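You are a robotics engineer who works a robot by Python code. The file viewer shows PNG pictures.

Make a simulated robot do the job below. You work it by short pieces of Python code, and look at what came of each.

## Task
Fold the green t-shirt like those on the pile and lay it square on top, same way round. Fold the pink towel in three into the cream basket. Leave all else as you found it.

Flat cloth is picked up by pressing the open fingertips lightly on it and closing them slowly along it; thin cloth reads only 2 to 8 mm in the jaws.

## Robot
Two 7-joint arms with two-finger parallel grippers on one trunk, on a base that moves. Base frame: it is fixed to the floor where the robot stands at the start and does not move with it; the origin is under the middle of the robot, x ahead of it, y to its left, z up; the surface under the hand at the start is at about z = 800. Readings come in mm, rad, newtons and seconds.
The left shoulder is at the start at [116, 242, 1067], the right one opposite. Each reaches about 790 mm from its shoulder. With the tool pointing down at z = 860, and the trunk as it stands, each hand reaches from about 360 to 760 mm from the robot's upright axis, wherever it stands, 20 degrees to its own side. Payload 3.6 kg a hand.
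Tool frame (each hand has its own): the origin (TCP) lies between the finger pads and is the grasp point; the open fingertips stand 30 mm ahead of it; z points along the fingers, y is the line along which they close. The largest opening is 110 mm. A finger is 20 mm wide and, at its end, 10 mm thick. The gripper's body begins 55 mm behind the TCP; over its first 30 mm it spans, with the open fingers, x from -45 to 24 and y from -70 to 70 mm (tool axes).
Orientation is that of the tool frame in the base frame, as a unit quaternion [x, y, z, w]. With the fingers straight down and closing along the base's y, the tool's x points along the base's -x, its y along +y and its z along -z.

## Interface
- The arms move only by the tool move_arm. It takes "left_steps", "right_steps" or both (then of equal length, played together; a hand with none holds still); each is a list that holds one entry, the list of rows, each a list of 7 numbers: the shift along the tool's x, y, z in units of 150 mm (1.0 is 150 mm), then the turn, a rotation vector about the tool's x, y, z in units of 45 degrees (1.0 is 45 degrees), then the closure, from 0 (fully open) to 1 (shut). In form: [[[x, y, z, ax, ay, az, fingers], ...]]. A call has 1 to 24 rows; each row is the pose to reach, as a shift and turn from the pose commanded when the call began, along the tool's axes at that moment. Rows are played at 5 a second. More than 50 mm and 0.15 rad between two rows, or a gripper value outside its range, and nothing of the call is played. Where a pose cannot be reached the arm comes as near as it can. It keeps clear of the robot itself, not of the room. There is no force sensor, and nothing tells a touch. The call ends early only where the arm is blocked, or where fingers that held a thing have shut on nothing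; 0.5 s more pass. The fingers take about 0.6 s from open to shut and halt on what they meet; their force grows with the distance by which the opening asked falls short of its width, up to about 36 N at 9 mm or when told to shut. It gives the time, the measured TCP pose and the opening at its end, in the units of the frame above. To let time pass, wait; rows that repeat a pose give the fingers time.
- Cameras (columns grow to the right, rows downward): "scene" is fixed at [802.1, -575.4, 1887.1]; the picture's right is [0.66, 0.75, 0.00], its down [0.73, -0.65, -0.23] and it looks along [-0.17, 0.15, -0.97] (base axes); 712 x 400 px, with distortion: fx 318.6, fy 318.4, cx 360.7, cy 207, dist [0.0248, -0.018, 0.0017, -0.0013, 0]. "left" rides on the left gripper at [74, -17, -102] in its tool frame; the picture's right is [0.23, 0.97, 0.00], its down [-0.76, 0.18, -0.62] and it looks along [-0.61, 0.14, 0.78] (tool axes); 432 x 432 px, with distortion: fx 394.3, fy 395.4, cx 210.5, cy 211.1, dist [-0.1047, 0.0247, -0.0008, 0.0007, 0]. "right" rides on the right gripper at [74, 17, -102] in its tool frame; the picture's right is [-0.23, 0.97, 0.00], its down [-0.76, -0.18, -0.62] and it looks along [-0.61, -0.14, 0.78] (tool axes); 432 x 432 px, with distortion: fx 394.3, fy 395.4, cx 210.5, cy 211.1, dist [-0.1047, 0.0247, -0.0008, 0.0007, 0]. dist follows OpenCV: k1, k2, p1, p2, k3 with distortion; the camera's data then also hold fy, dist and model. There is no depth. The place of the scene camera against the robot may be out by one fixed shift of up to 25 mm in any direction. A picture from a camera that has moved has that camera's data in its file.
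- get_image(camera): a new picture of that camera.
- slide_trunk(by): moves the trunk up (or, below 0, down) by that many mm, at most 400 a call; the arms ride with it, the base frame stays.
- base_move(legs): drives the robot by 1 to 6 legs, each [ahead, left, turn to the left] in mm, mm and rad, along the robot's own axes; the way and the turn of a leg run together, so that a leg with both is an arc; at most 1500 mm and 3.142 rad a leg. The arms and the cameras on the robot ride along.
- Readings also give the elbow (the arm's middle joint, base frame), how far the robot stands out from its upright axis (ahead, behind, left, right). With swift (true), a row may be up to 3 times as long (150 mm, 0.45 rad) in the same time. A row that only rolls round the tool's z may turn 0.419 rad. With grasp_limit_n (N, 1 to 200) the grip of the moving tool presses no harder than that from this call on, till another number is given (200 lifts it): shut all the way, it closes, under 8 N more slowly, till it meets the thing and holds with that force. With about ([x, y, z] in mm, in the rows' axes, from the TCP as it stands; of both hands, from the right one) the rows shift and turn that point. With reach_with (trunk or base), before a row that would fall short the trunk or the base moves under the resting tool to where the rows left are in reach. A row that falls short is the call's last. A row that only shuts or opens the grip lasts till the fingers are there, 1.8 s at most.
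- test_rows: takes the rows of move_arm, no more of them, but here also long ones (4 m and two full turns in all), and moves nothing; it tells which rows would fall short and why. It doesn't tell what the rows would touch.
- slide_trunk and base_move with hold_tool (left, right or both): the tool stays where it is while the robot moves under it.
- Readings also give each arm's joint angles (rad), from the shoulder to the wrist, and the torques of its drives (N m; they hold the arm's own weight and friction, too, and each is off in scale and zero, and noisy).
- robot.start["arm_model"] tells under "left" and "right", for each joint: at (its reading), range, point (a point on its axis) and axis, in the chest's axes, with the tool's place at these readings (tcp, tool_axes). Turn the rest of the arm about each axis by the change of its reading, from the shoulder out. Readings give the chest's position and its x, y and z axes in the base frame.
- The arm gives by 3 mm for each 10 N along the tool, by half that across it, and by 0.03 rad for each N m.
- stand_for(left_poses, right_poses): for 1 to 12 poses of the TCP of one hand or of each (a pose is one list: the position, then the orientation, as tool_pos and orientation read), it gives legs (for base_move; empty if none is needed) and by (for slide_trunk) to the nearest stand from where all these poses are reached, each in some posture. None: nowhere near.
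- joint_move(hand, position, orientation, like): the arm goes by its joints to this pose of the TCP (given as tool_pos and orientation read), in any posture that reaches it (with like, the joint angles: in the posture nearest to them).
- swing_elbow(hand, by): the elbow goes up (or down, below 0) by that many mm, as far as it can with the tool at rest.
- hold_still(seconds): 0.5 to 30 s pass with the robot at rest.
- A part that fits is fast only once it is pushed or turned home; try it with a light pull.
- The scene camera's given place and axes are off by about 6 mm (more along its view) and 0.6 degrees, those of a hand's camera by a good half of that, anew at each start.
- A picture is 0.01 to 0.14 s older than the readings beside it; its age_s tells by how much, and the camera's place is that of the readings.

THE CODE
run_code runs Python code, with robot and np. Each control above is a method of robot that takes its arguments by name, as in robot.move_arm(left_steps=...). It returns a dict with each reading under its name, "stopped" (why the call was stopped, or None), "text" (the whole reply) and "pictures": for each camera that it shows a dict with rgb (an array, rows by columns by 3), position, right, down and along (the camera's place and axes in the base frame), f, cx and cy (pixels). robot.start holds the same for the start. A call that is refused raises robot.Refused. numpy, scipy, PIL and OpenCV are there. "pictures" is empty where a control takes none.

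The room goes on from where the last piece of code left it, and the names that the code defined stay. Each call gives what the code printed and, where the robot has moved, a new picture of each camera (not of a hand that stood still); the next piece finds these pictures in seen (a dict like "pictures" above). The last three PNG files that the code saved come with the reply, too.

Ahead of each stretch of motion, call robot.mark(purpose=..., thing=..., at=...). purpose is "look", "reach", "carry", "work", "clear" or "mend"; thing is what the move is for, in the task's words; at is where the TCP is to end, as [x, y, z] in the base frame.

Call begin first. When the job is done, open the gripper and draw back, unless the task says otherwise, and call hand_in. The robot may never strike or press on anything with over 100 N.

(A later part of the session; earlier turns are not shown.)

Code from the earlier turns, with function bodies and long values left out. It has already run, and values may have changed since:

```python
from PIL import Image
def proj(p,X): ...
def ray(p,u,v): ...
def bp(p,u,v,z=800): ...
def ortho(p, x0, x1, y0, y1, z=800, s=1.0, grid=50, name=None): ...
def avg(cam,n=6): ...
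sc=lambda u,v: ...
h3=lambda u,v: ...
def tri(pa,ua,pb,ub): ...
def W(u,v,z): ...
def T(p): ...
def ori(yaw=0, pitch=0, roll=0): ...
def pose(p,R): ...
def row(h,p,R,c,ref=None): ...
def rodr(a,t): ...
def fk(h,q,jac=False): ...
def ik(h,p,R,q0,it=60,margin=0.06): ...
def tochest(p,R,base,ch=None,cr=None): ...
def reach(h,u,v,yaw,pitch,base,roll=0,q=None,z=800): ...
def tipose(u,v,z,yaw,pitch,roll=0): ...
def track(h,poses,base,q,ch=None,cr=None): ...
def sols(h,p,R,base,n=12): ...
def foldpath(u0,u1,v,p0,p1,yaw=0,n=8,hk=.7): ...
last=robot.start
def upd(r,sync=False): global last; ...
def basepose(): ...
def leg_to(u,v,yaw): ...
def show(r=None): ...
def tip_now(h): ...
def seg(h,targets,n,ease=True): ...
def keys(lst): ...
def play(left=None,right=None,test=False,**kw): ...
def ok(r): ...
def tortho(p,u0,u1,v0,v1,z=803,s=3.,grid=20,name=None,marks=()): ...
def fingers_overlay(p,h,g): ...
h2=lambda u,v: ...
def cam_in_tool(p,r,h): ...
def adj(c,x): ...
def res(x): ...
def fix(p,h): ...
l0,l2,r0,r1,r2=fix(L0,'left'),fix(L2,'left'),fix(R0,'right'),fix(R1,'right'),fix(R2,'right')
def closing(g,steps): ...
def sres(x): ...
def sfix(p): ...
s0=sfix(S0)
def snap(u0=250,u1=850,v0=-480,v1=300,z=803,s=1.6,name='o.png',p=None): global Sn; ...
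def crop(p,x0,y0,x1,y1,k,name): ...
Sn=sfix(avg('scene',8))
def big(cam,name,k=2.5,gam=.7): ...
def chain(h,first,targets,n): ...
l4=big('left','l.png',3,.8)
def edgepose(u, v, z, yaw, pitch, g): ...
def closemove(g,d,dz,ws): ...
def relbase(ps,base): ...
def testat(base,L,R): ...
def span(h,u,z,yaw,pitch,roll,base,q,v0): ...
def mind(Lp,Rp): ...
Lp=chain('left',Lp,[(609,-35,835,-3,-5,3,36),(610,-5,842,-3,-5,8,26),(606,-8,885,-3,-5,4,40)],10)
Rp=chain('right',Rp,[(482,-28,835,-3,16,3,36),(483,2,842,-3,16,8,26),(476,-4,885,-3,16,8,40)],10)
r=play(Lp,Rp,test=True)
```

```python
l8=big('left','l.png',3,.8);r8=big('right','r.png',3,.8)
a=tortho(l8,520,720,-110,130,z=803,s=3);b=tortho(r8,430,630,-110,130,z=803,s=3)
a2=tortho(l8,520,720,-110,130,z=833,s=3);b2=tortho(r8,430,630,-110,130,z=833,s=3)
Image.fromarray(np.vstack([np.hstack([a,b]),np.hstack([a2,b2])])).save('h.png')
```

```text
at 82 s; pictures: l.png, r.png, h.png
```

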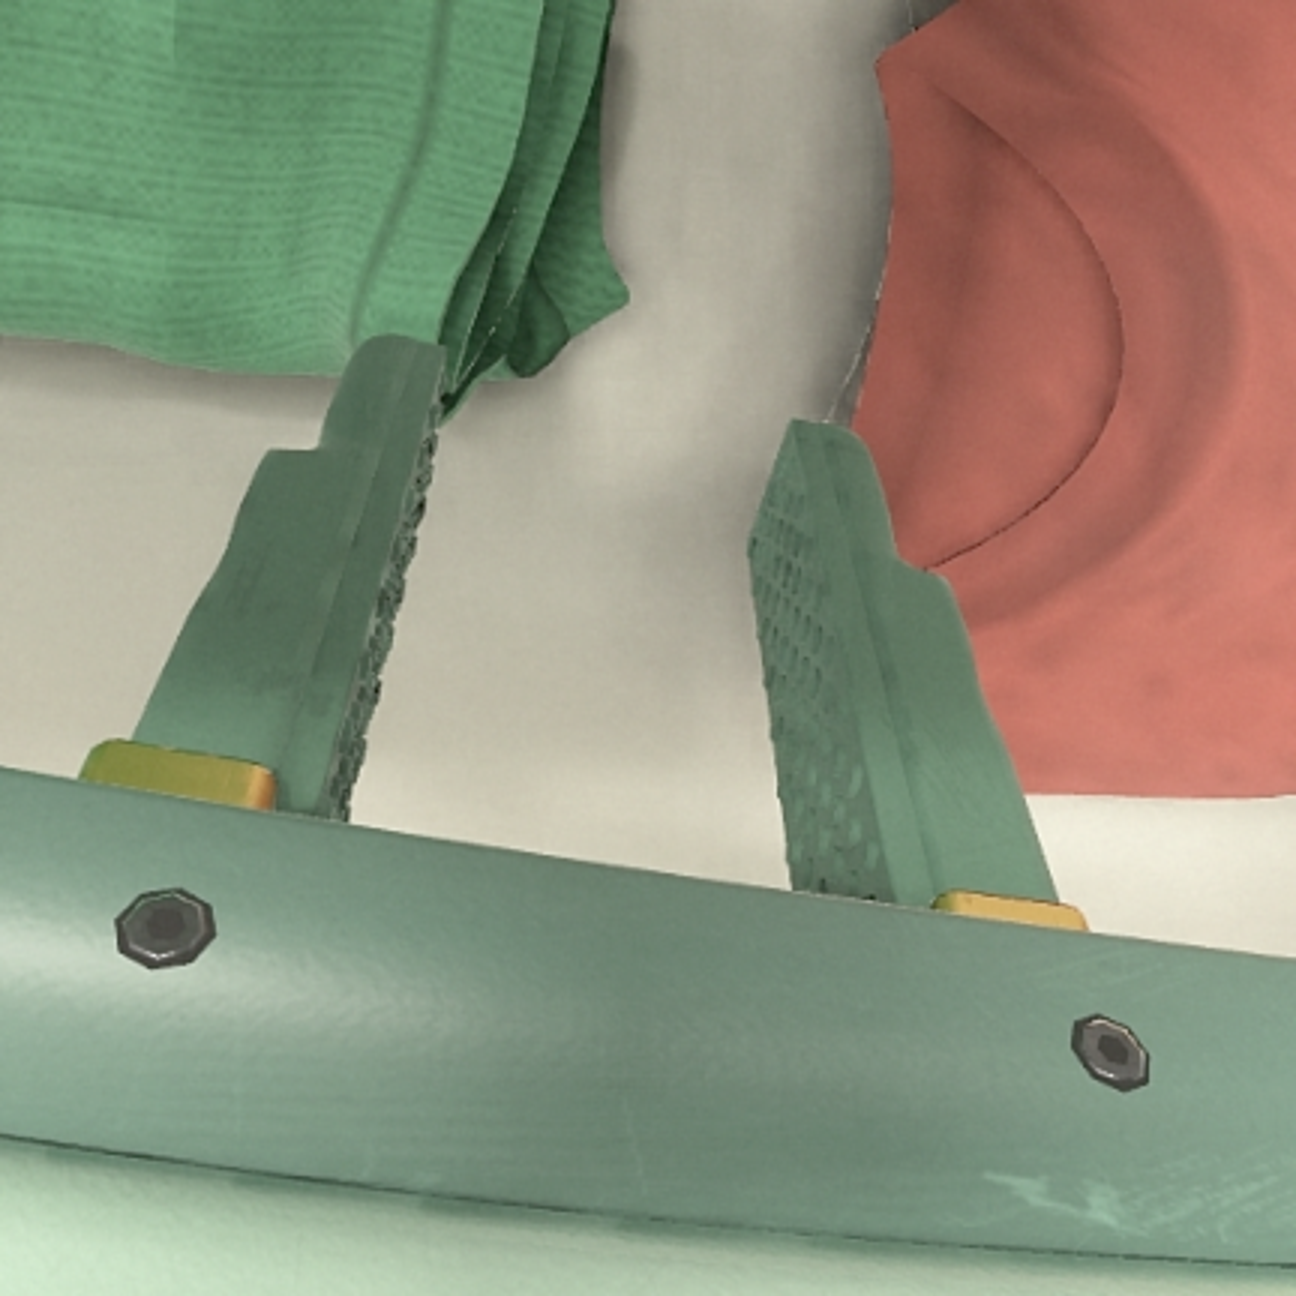

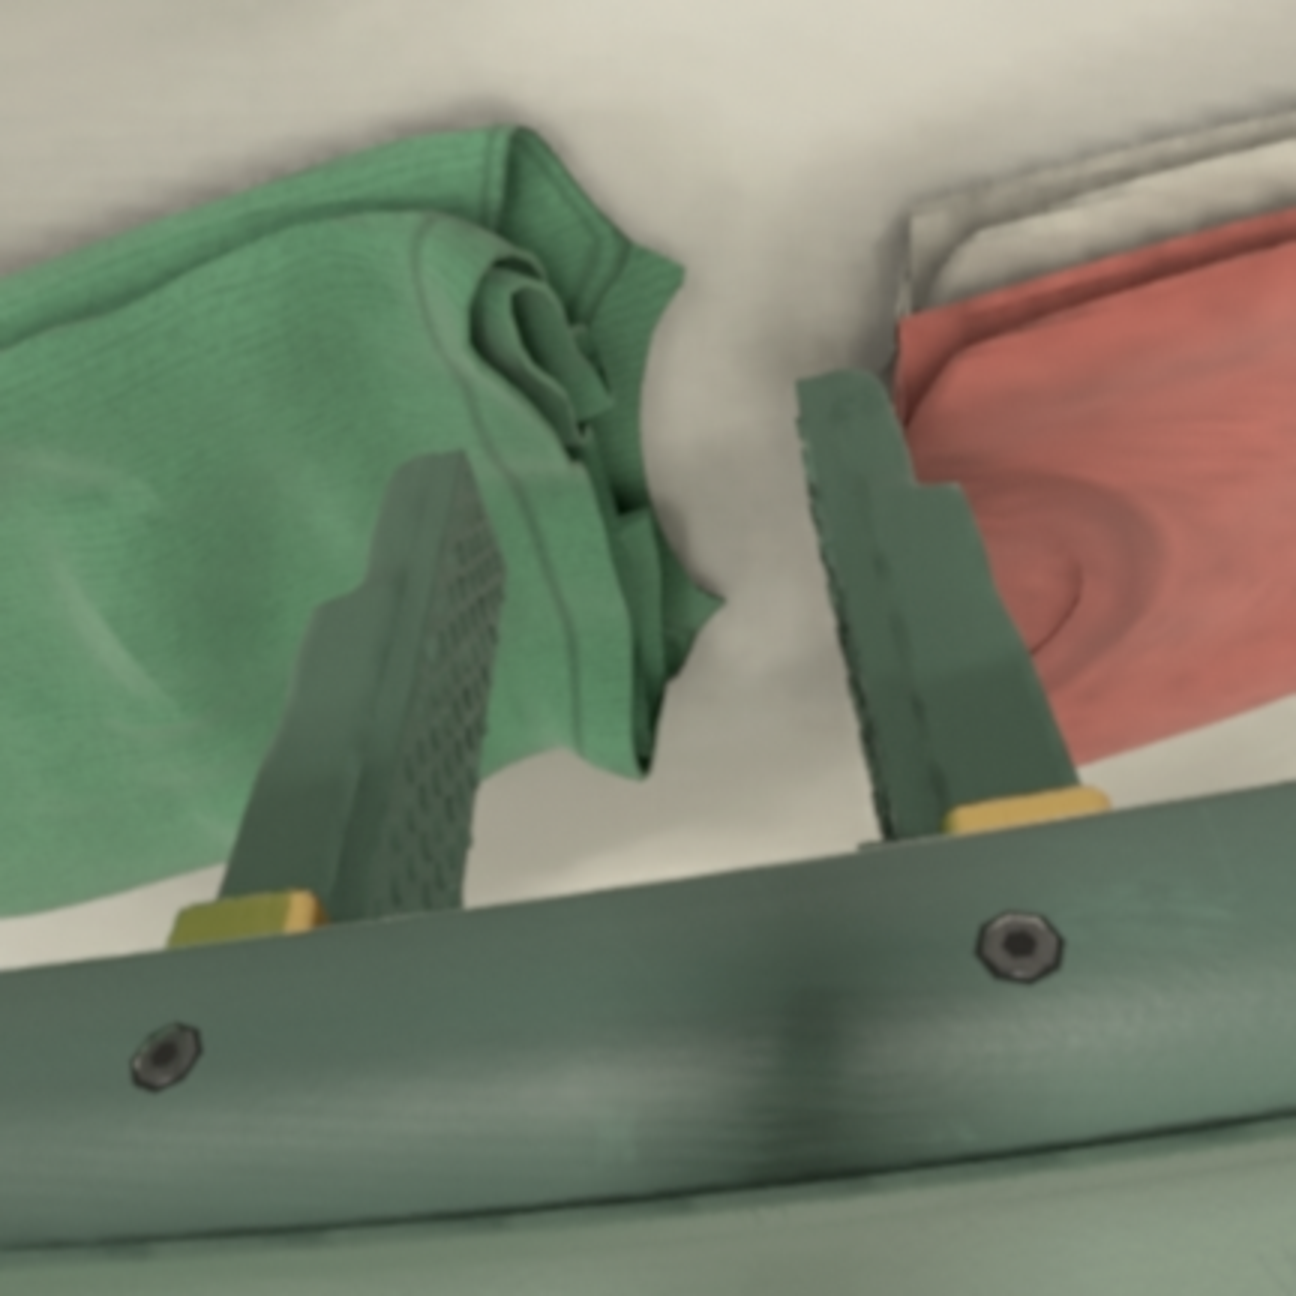

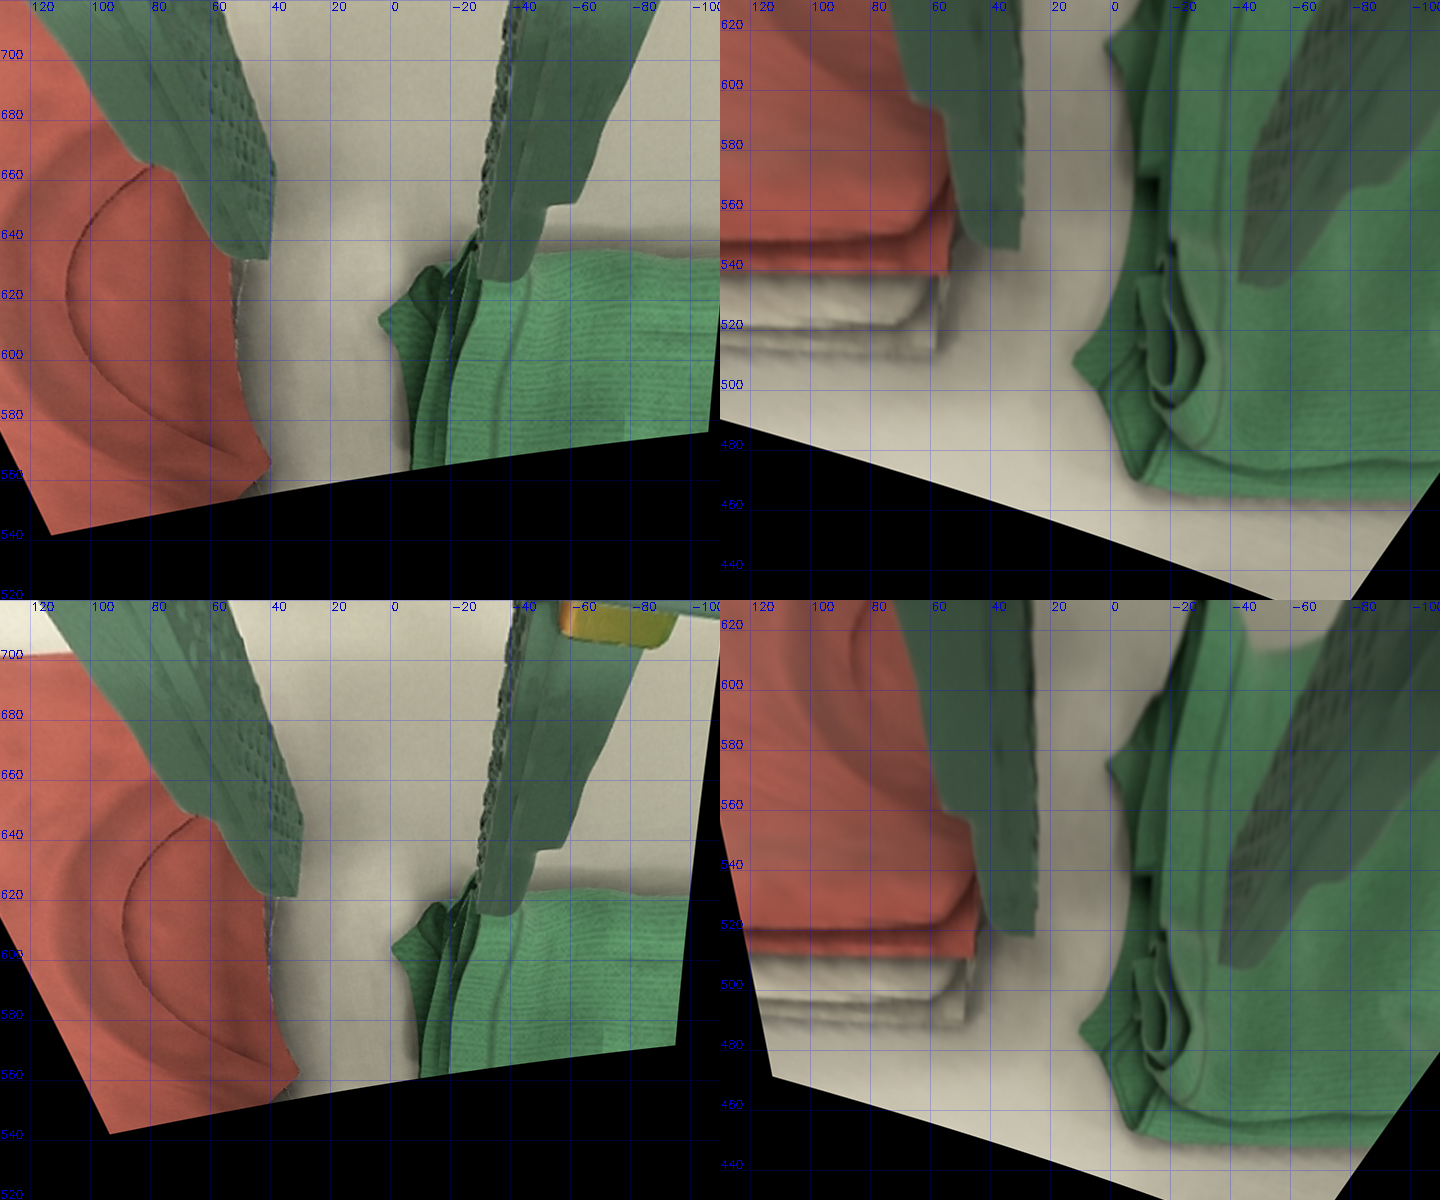

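```python
def tt(*a): p,e=tri(*a); return T(p),round(e,1)
print('red collar near',tt(l8,h3(877,62),l0,h3(866,599)),tt(l8,h3(877,62),s0,sc(781,380)),tt(l4,h3(1184,513),l8,h3(877,62)))
print('red collar far',tt(l4,h3(1049,749),l0,h3(849,884)),tt(l4,h3(1049,749),s0,sc(940,458)))
print('neck apex',tt(l8,h3(1122,340),r8,h3(1081,580)))
print('red hem corner',tt(r8,h3(901,320),l0,h3(971,404)),'white',tt(r8,h3(909,212),l0,h3(996,324)))
print('green hem flap',tt(l8,h3(455,410),r8,h3(645,778)))
tortho(s0,470,750,0,310,z=840,s=4,grid=20,name='p.png');
for ro in (0,):
    testat(basepose(),[(608,-35,812,-4,-5,0,60),(610,-45,900,-4,-5,0,0),(615,-90,1000,-4,5,0,0),(620,-90,1075,-4,15,0,0)],[(486,-28,812,-4,16,0,60),(486,-40,900,-4,16,0,0),(491,-85,1000,-4,24,0,0),(496,-85,1075,-4,32,0,0)])
    testat(basepose(),[(608,-35,812,-4,-5,0,60),(610,-45,900,-4,-5,0,0),(615,-90,1000,-4,0,0,0),(620,-90,1075,-4,0,0,0)],[(486,-28,812,-4,16,0,60),(486,-40,900,-4,16,0,0),(491,-85,1000,-4,20,0,0),(496,-85,1075,-4,20,0,0)])
```

```text
red collar near (array([562.96,  31.36, 828.47]), np.float64(1.2)) (array([560.46,  30.2 , 830.85]), np.float64(5.0)) (array([562.87,  30.61, 831.62]), np.float64(0.8))
red collar far (array([656.75,  31.92, 832.57]), np.float64(1.3)) (array([667.32,  36.3 , 826.73]), np.float64(0.6))
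neck apex (array([596.3 ,  81.31, 841.46]), np.float64(0.7))
red hem corner (array([515.43,  47.82, 828.51]), np.float64(1.3)) white (array([507.82,  56.68, 808.92]), np.float64(1.2))
green hem flap (array([621.07, -28.29, 844.41]), np.float64(3.9))
(np.float64(7.516829756235369), np.float64(-155.18346326337667), np.float64(-5.858647026184429)) TEST every row is in reach
(np.float64(7.516829756235369), np.float64(-155.18346326337667), np.float64(-5.858647026184429)) TEST every row is in reach
at 82 s; pictures: scene, p.png
```

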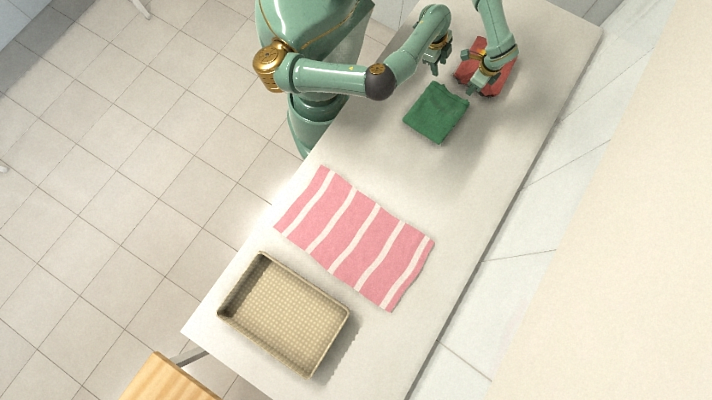

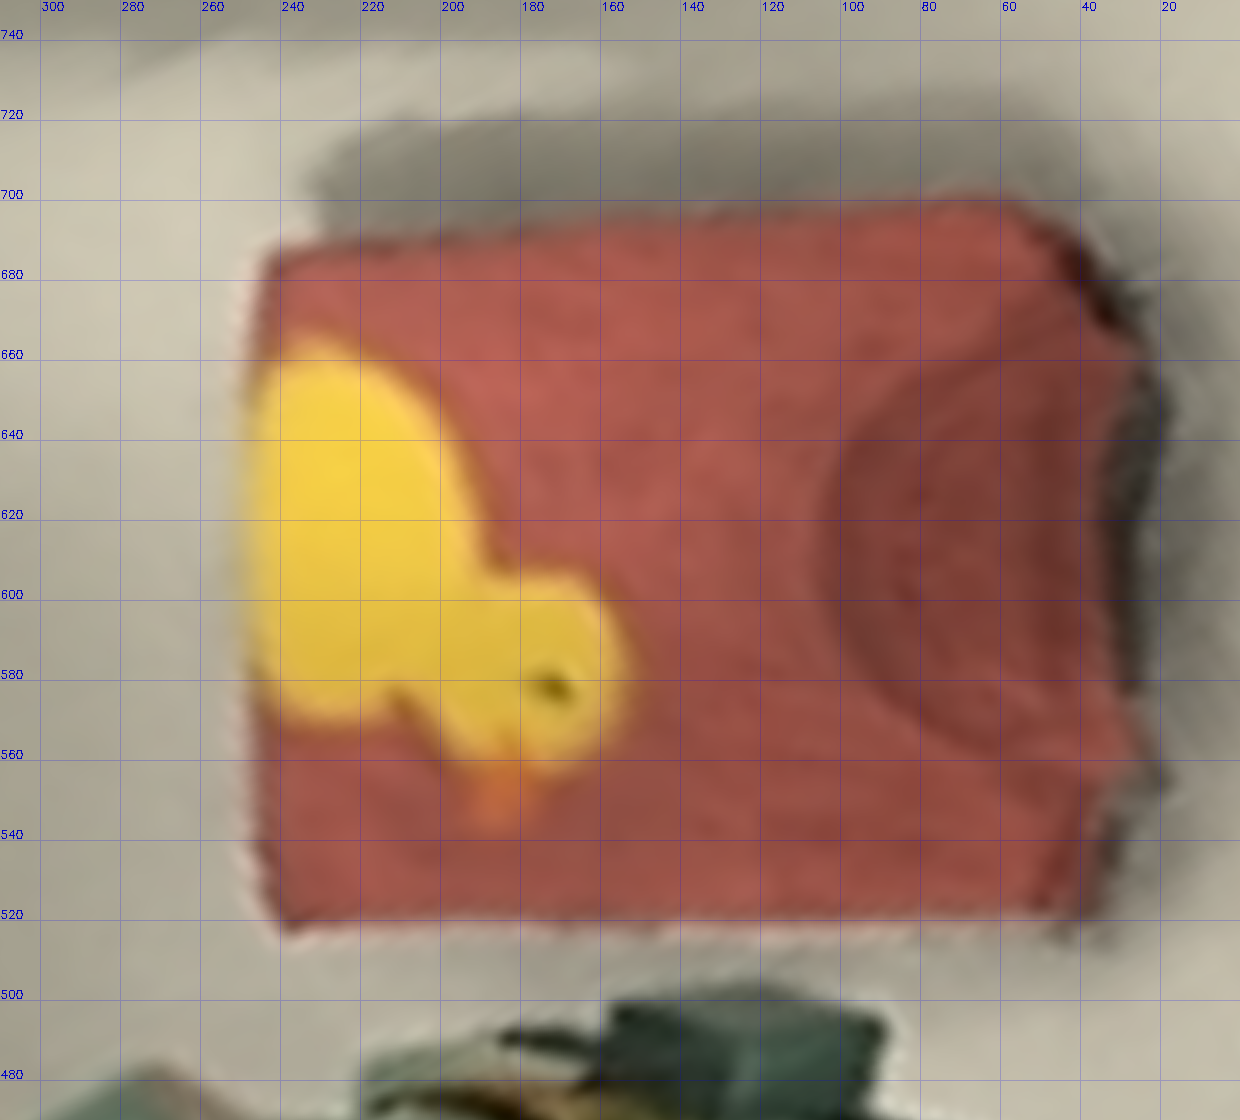

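```python
for b in [(30,120,-6),(30,100,-8)]:
    testat(b,[(668,250,1030,0,3,0,0),(668,262,985,0,3,0,0),(668,180,940,0,3,8,0),(668,110,872,0,3,15,0),(668,30,872,0,3,0,30)],[(546,250,1030,0,22,0,0),(546,262,985,0,22,0,0),(546,180,940,0,22,8,0),(546,110,872,0,22,15,0),(546,30,872,0,22,0,30)])
robot.mark(purpose='reach',thing='green t-shirt (folded, open end)',at=list(W(608,-47,836)))
gl=[607,-47,805.5,-3,0,-3,54]; gr=[488,-43,804.5,-3,19,-3,54]
Lp=seg('left',[(607,-44,858,-3,-1,-2,54),gl],8);Rp=seg('right',[(486,-40,858,-3,18,-2,54),gr],8)
r=play(Lp,Rp,test=True)
if 'every row' in r['text']:
    play(Lp,Rp); show()
```

```text
(30, 120, -6) TEST every row is in reach
(30, 100, -8) TEST right hand would fall short: row 1, 2 (row 1: joint 2 at its end (1 is at the shoulder); short by 28.0 mm and 0.035 rad; another posture of the arm reaches the last pose; with reach_with the robot looks for a place from which the rows are in reach)
TEST every row is in reach
left tip [606.47 -47.63 807.35] err [-0.75 -0.47  1.84] w 54.6 q [1.532, 0.56, -1.237, 1.531, 2.021, -2.058, 1.653] tq [13.87, 0.95, 5.74, 1.36, 0.03, -0.17, -0.13]
right tip [487.61 -43.68 807.38] err [-0.41 -0.73  2.87] w 54.0 q [2.023, -0.346, -1.906, 1.412, -2.122, 1.553, -1.85] tq [8.2, 0.9, 5.09, -1.22, 0.28, 0.21, 0.1]
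base [   7.52 -155.18   -5.86] chest [ 103.9  -160.45 1073.  ] t 83.7
at 84 s; pictures: scene, right, left
```

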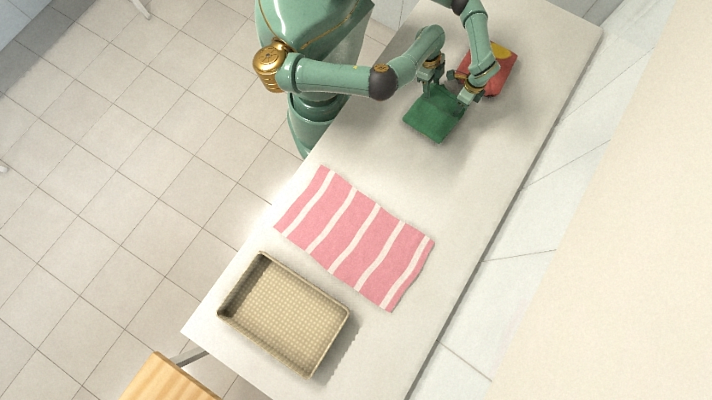

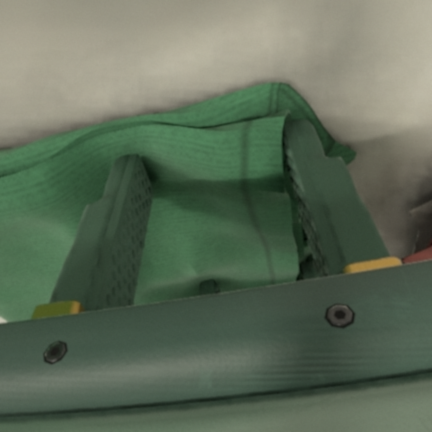

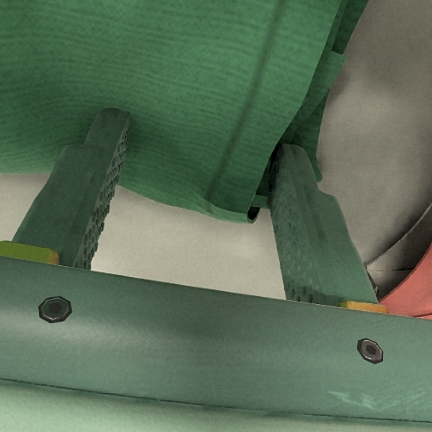

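```python
ws=[54,48,42,36,30,24,17,0,0]
play(closemove(gl,(-1,-21),-3,ws),closemove(gr,(-1,-21),-2,ws)); show(); snap(); crop(Sn,370,30,520,180,7,'s.png')
```

```text
left tip [605.68 -67.33 808.05] err [-0.43  0.75  5.54] w 8.7 q [1.529, 0.503, -1.229, 1.497, 2.014, -2.075, 1.682] tq [12.13, 0.4, 3.81, 1.57, -0.18, 0.2, -0.05]
right tip [486.46 -62.84 807.44] err [-0.72  1.19  4.87] w 9.6 q [2.018, -0.283, -1.902, 1.497, -2.162, 1.564, -1.827] tq [7.01, 0.91, 3.92, -0.41, 0.8, 0.86, 0.04]
base [   7.42 -155.16   -5.86] chest [ 102.94 -160.18 1073.7 ] t 86.0
at 86 s; pictures: scene, right, left, o.png, s.png
```

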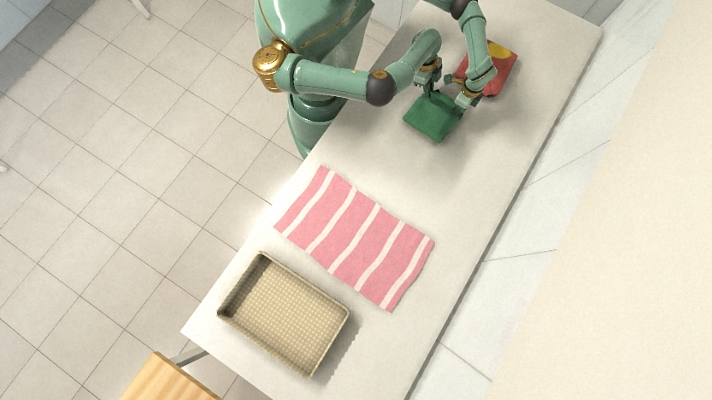

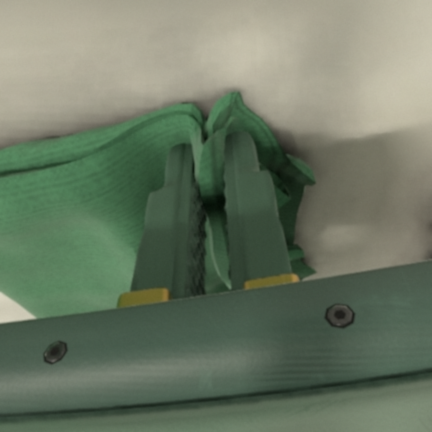

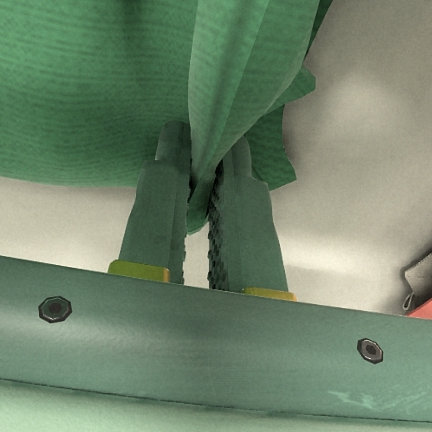

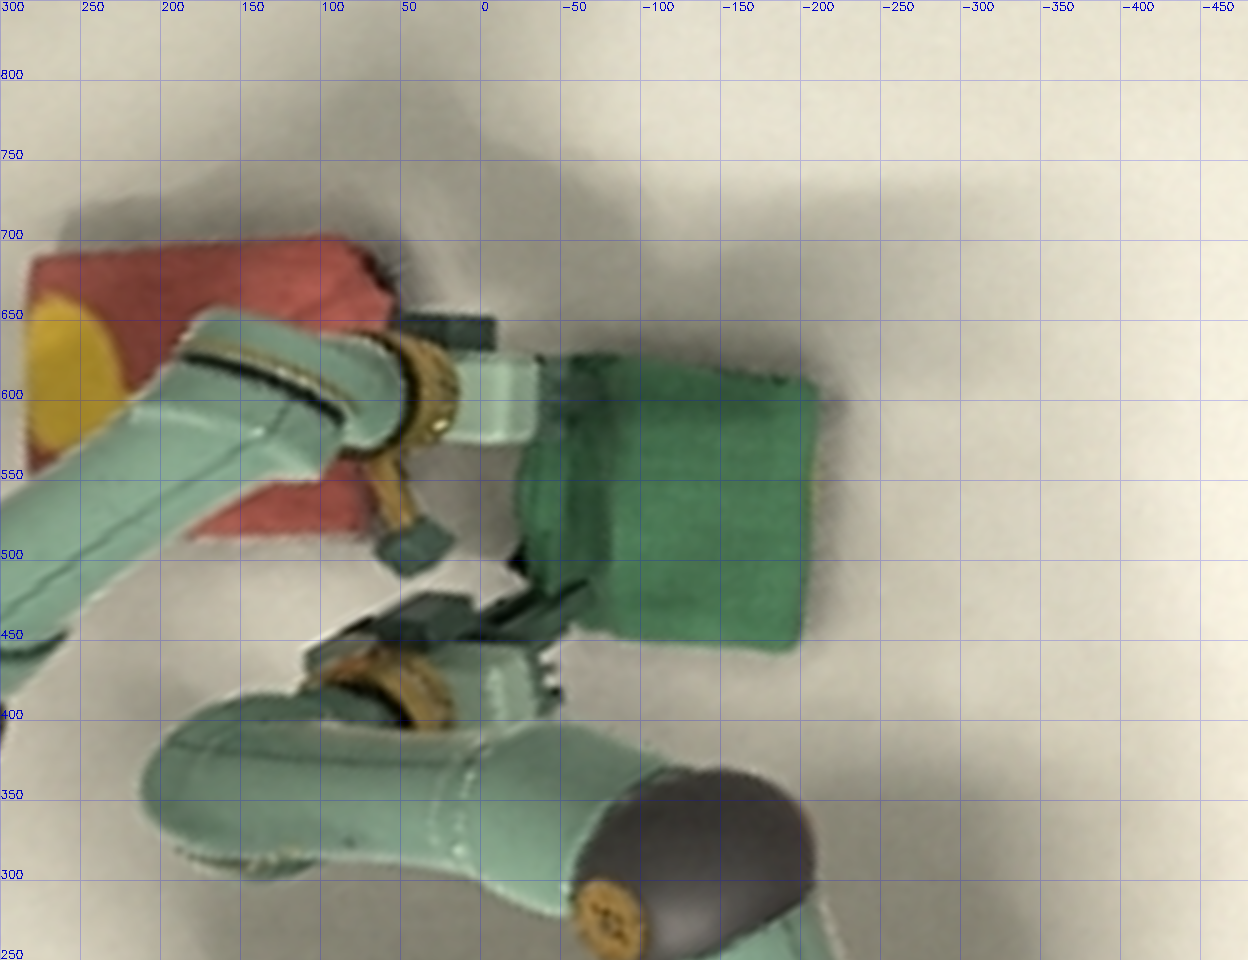

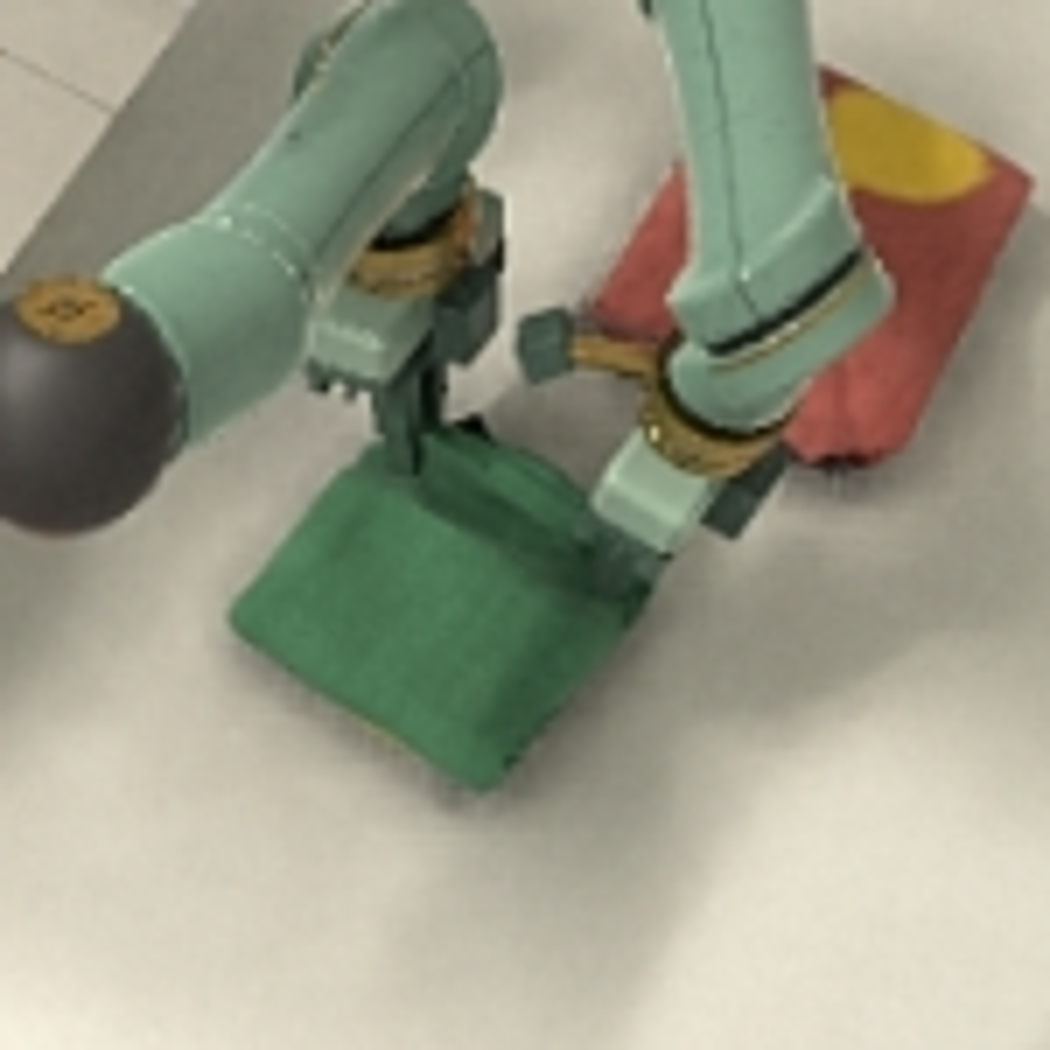

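```python
robot.mark(purpose='carry',thing='green t-shirt (folded, onto the pile)',at=list(W(666,110,902)))
Lp=seg('left',[(607,-68,875,-3,1,-1,0)],5);Rp=seg('right',[(487,-64,875,-3,20,-1,0)],5)
play(Lp,Rp); show(); snap(); crop(Sn,370,30,520,180,7,'s.png')
```

```text
left tip [607.02 -67.85 875.21] err [-0.05  0.18  0.21] w 8.7 q [1.716, 0.499, -1.295, 1.513, 2.203, -2.185, 1.803] tq [17.08, -0.02, 7.65, 1.39, -0.39, 0.01, -0.05]
right tip [487.12 -64.45 876.04] err [ 0.07 -0.25  1.01] w 9.3 q [2.159, -0.227, -1.799, 1.56, -2.086, 1.618, -1.878] tq [10.17, 1.49, 7.94, -1.97, -0.06, 0.13, 0.07]
base [   7.42 -155.16   -5.86] chest [ 104.31 -160.47 1073.4 ] t 87.6
at 88 s; pictures: scene, right, left, o.png, s.png
```

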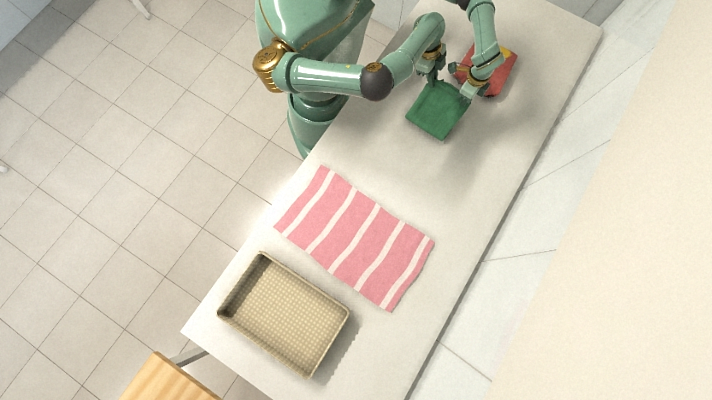

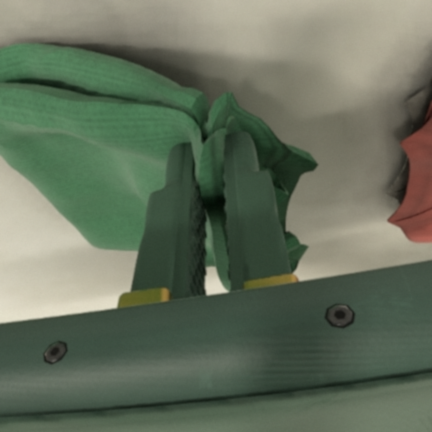

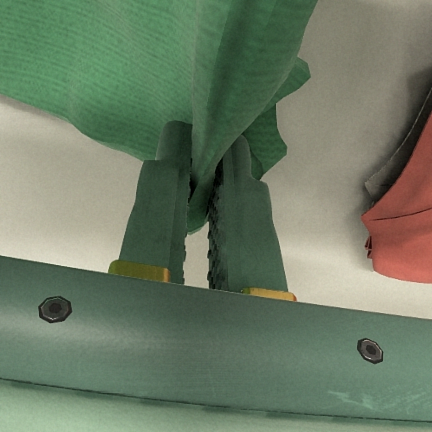

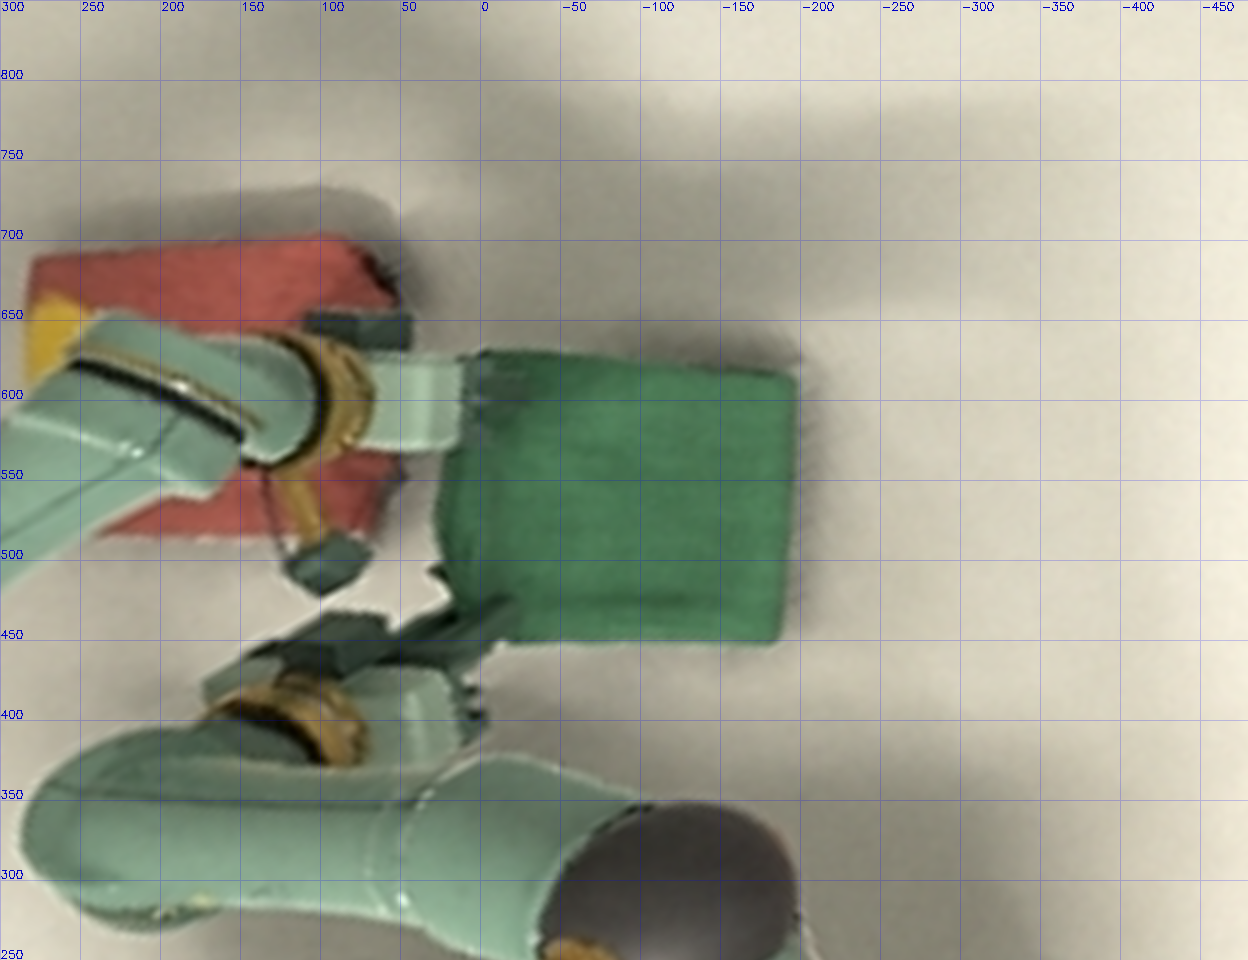

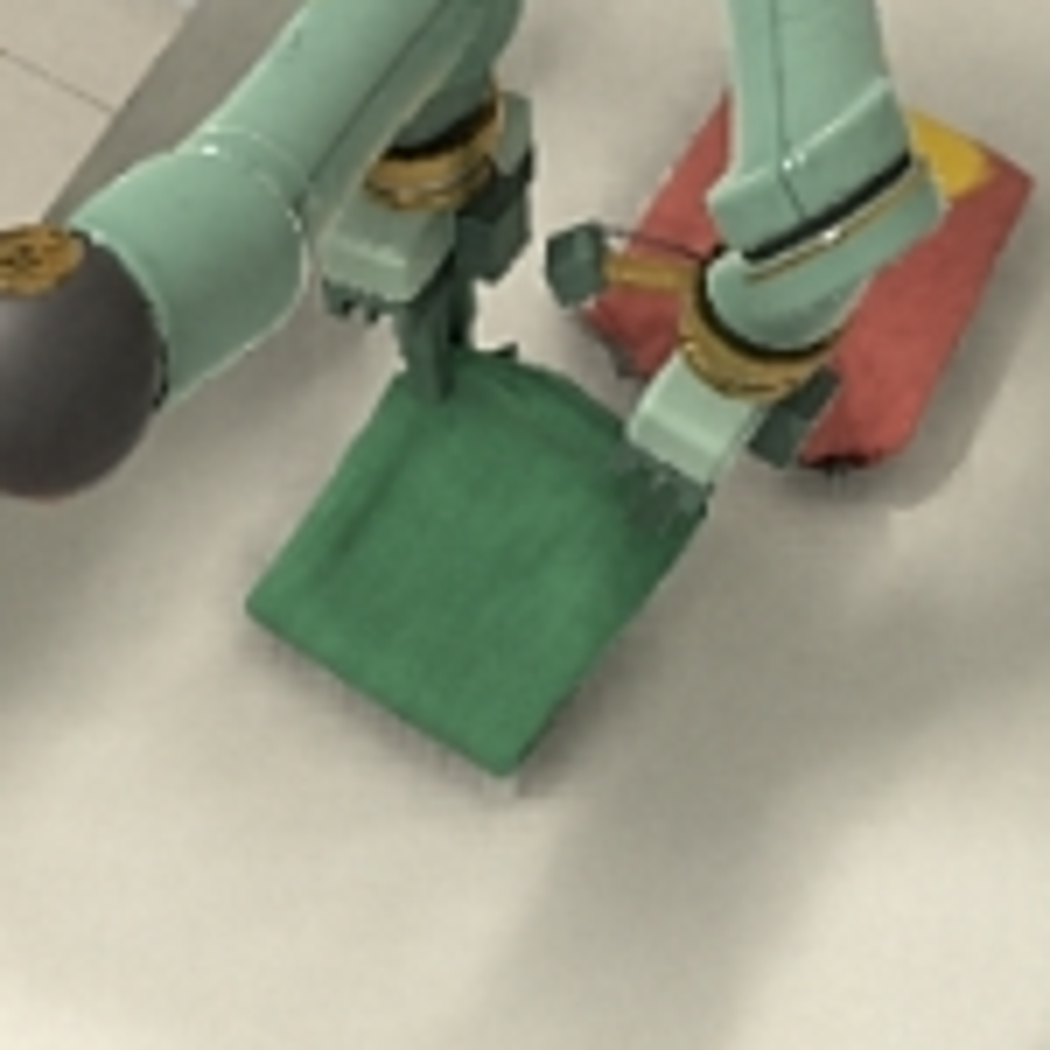

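```python
Lp=seg('left',[(615,-75,950,-2,2,0,0),(640,-60,1028,0,3,0,0)],9);Rp=seg('right',[(495,-73,950,-2,21,0,0),(520,-60,1028,0,22,0,0)],9)
r=play(Lp,Rp,test=True)
if 'every row' in r['text']:
    play(Lp,Rp); show()
    if min(last['left_grip_width'],last['right_grip_width'])>7:
        upd(robot.base_move(legs=[leg_to(28,140,-5)]),True); show()
    snap(u0=350,u1=850,v0=-100,v1=500,z=840,s=2); crop(Sn,410,0,580,150,7,'s.png')
```

```text
TEST every row is in reach
left tip [ 639.6   -60.61 1028.34] err [-0.39 -0.51  0.34] w 8.7 q [2.087, 0.391, -1.374, 1.185, 2.56, -2.419, 1.848] tq [17.99, 0.36, 6.85, 0.32, -0.47, 0.03, -0.02]
right tip [ 519.71  -59.98 1027.89] err [-0.3   0.02 -0.12] w 9.3 q [2.405, -0.199, -1.644, 1.326, -1.918, 1.77, -2.265] tq [9.97, 3.9, 7.12, -2.43, -0.19, -0.16, 0.09]
base [   7.42 -155.16   -5.86] chest [ 104.38 -160.59 1073.2 ] t 89.9
left tip [ 658.87  239.42 1028.34] err [0. 0. 0.] w 8.7 q [2.089, 0.389, -1.377, 1.18, 2.562, -2.421, 1.847] tq [17.62, 0.29, 6.97, 0.14, -0.37, 0.01, -0.08]
right tip [ 539.03  238.24 1028.39] err [0. 0. 0.] w 9.3 q [2.409, -0.202, -1.648, 1.323, -1.916, 1.772, -2.274] tq [10.43, 3.66, 6.97, -3.1, -0.09, -0.05, 0.05]
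base [ 29.56 141.54  -5.06] chest [ 124.92  131.98 1073.1 ] t 92.6
at 94 s; pictures: scene, right, left, o.png, s.png
```

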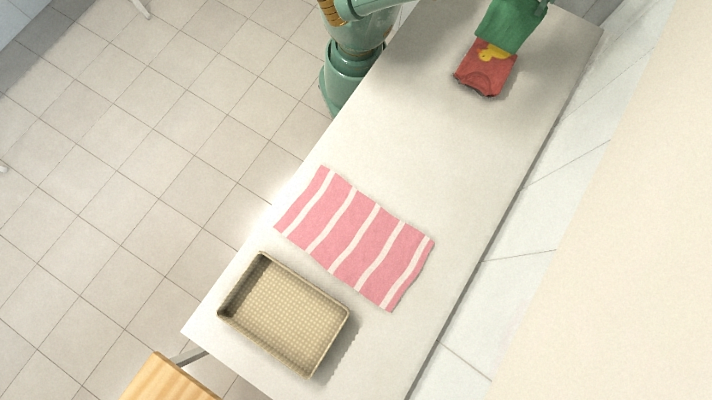

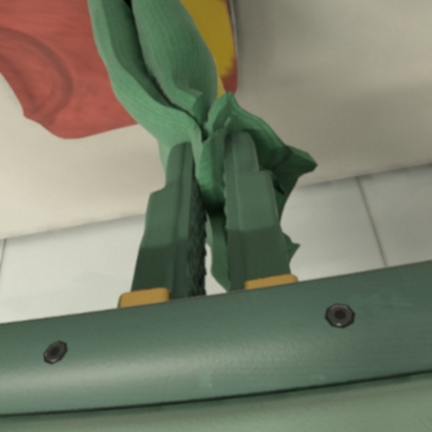

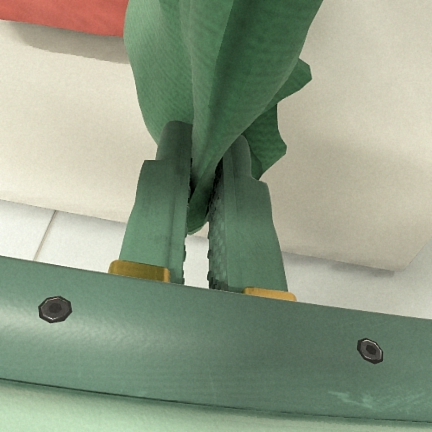

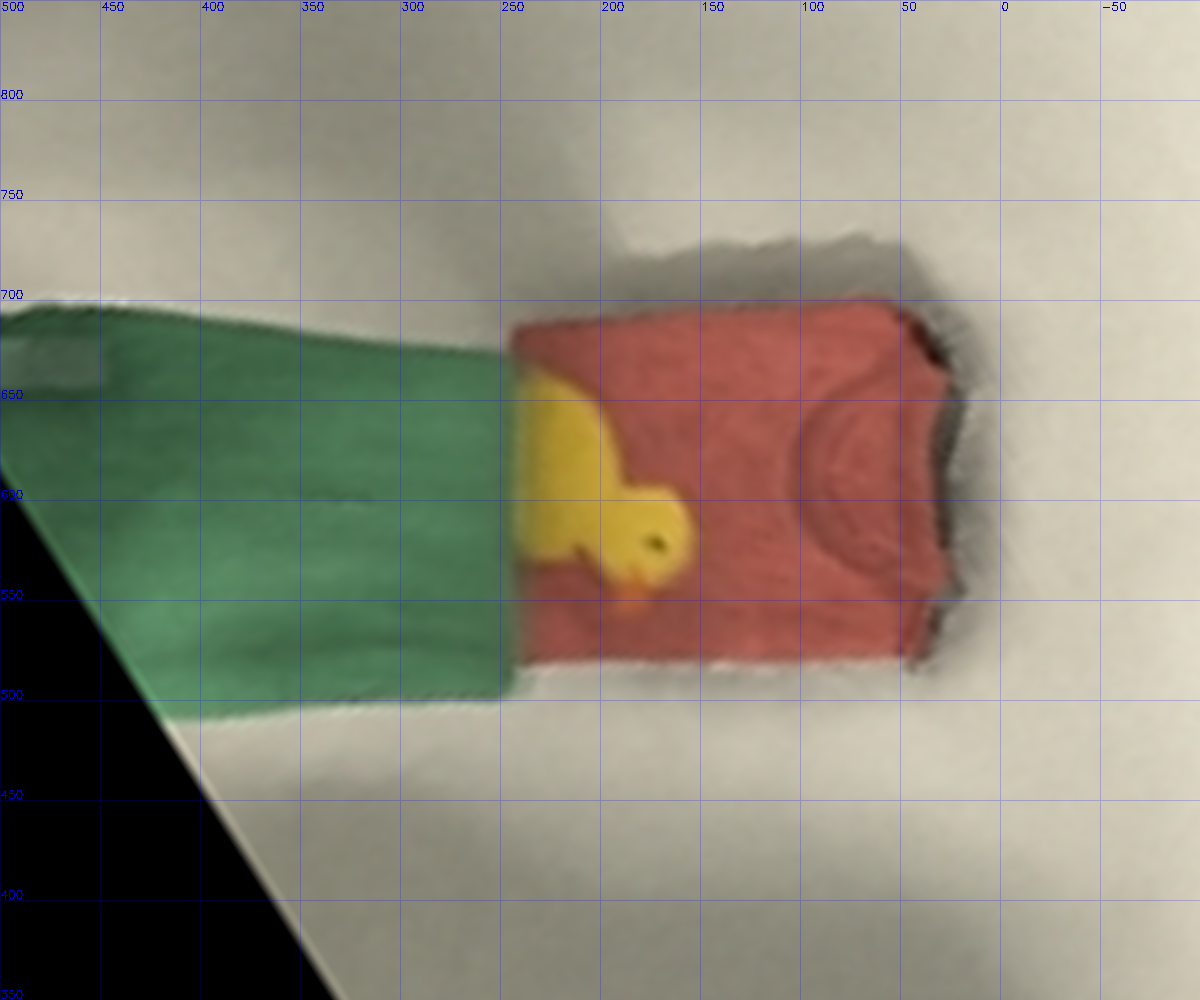

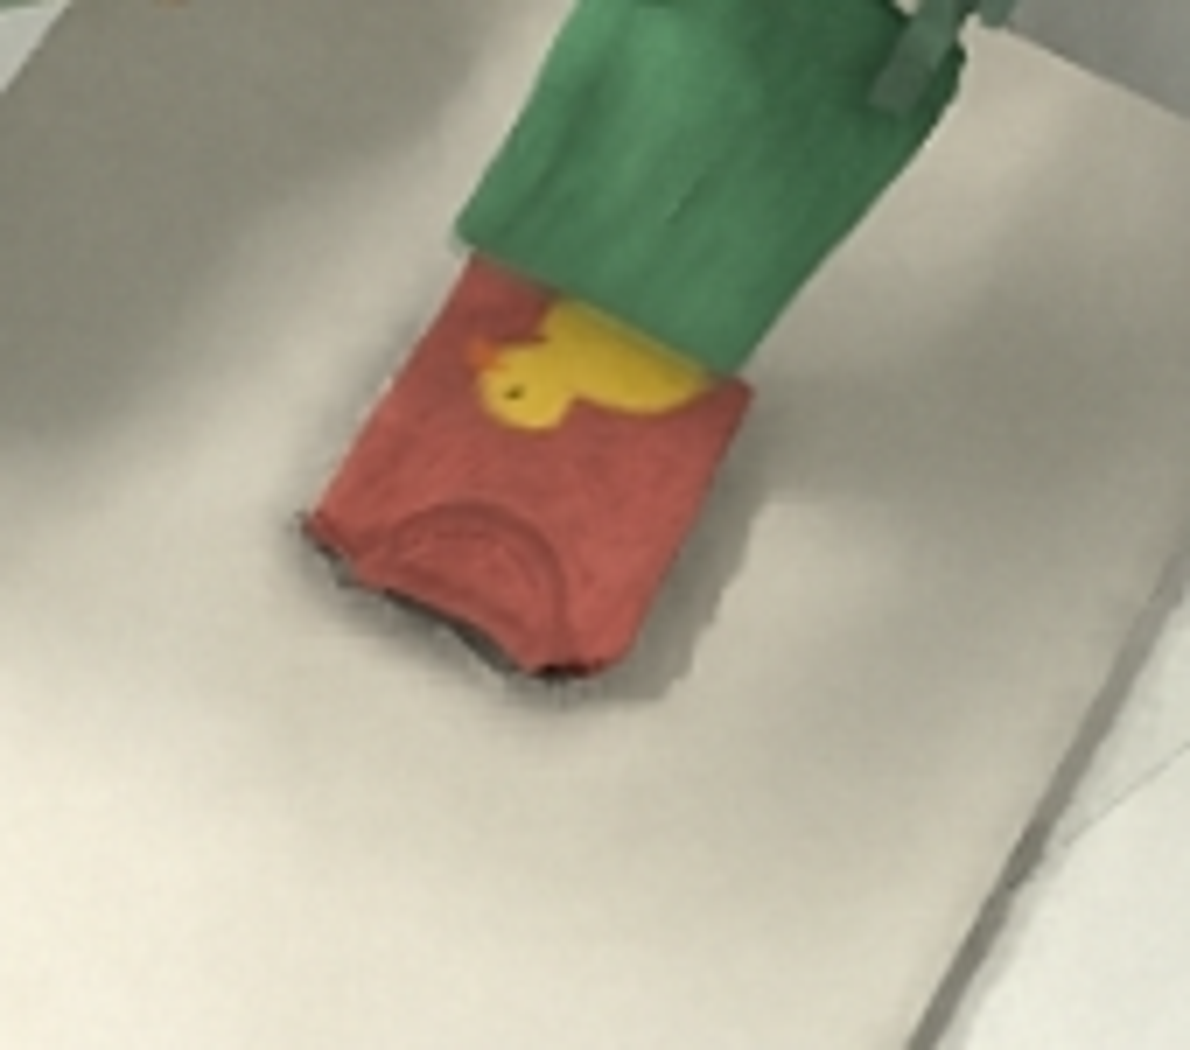

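```python
Lp=seg('left',[(670,272,1015,1,5,16,0),(672,280,990,1,6,25,0)],7);Rp=seg('right',[(550,271,1015,1,24,16,0),(552,279,990,1,25,25,0)],7)
r=play(Lp,Rp,test=True)
if 'every row' in r['text']:
    play(Lp,Rp); show()
    snap(u0=350,u1=850,v0=-100,v1=500,z=840,s=2); big('right','r.png',2,.8)
```

```text
TEST every row is in reach
left tip [671.75 279.34 990.02] err [-0.25 -0.58  0.06] w 8.4 q [2.176, 0.281, -1.758, 1.157, 2.513, -2.463, 1.878] tq [18.05, 0.79, 6.66, -0.93, -0.56, -0.38, -0.04]
right tip [552.49 278.37 990.07] err [ 0.42 -0.6   0.06] w 8.7 q [2.112, -0.023, -1.532, 1.566, -2.073, 1.335, -2.039] tq [11.44, 1.53, 9.04, -0.86, -0.18, -0.55, -0.01]
base [ 29.59 141.63  -5.06] chest [ 124.46  131.49 1074.4 ] t 98.7
at 101 s; pictures: scene, right, left, o.png, r.png
```

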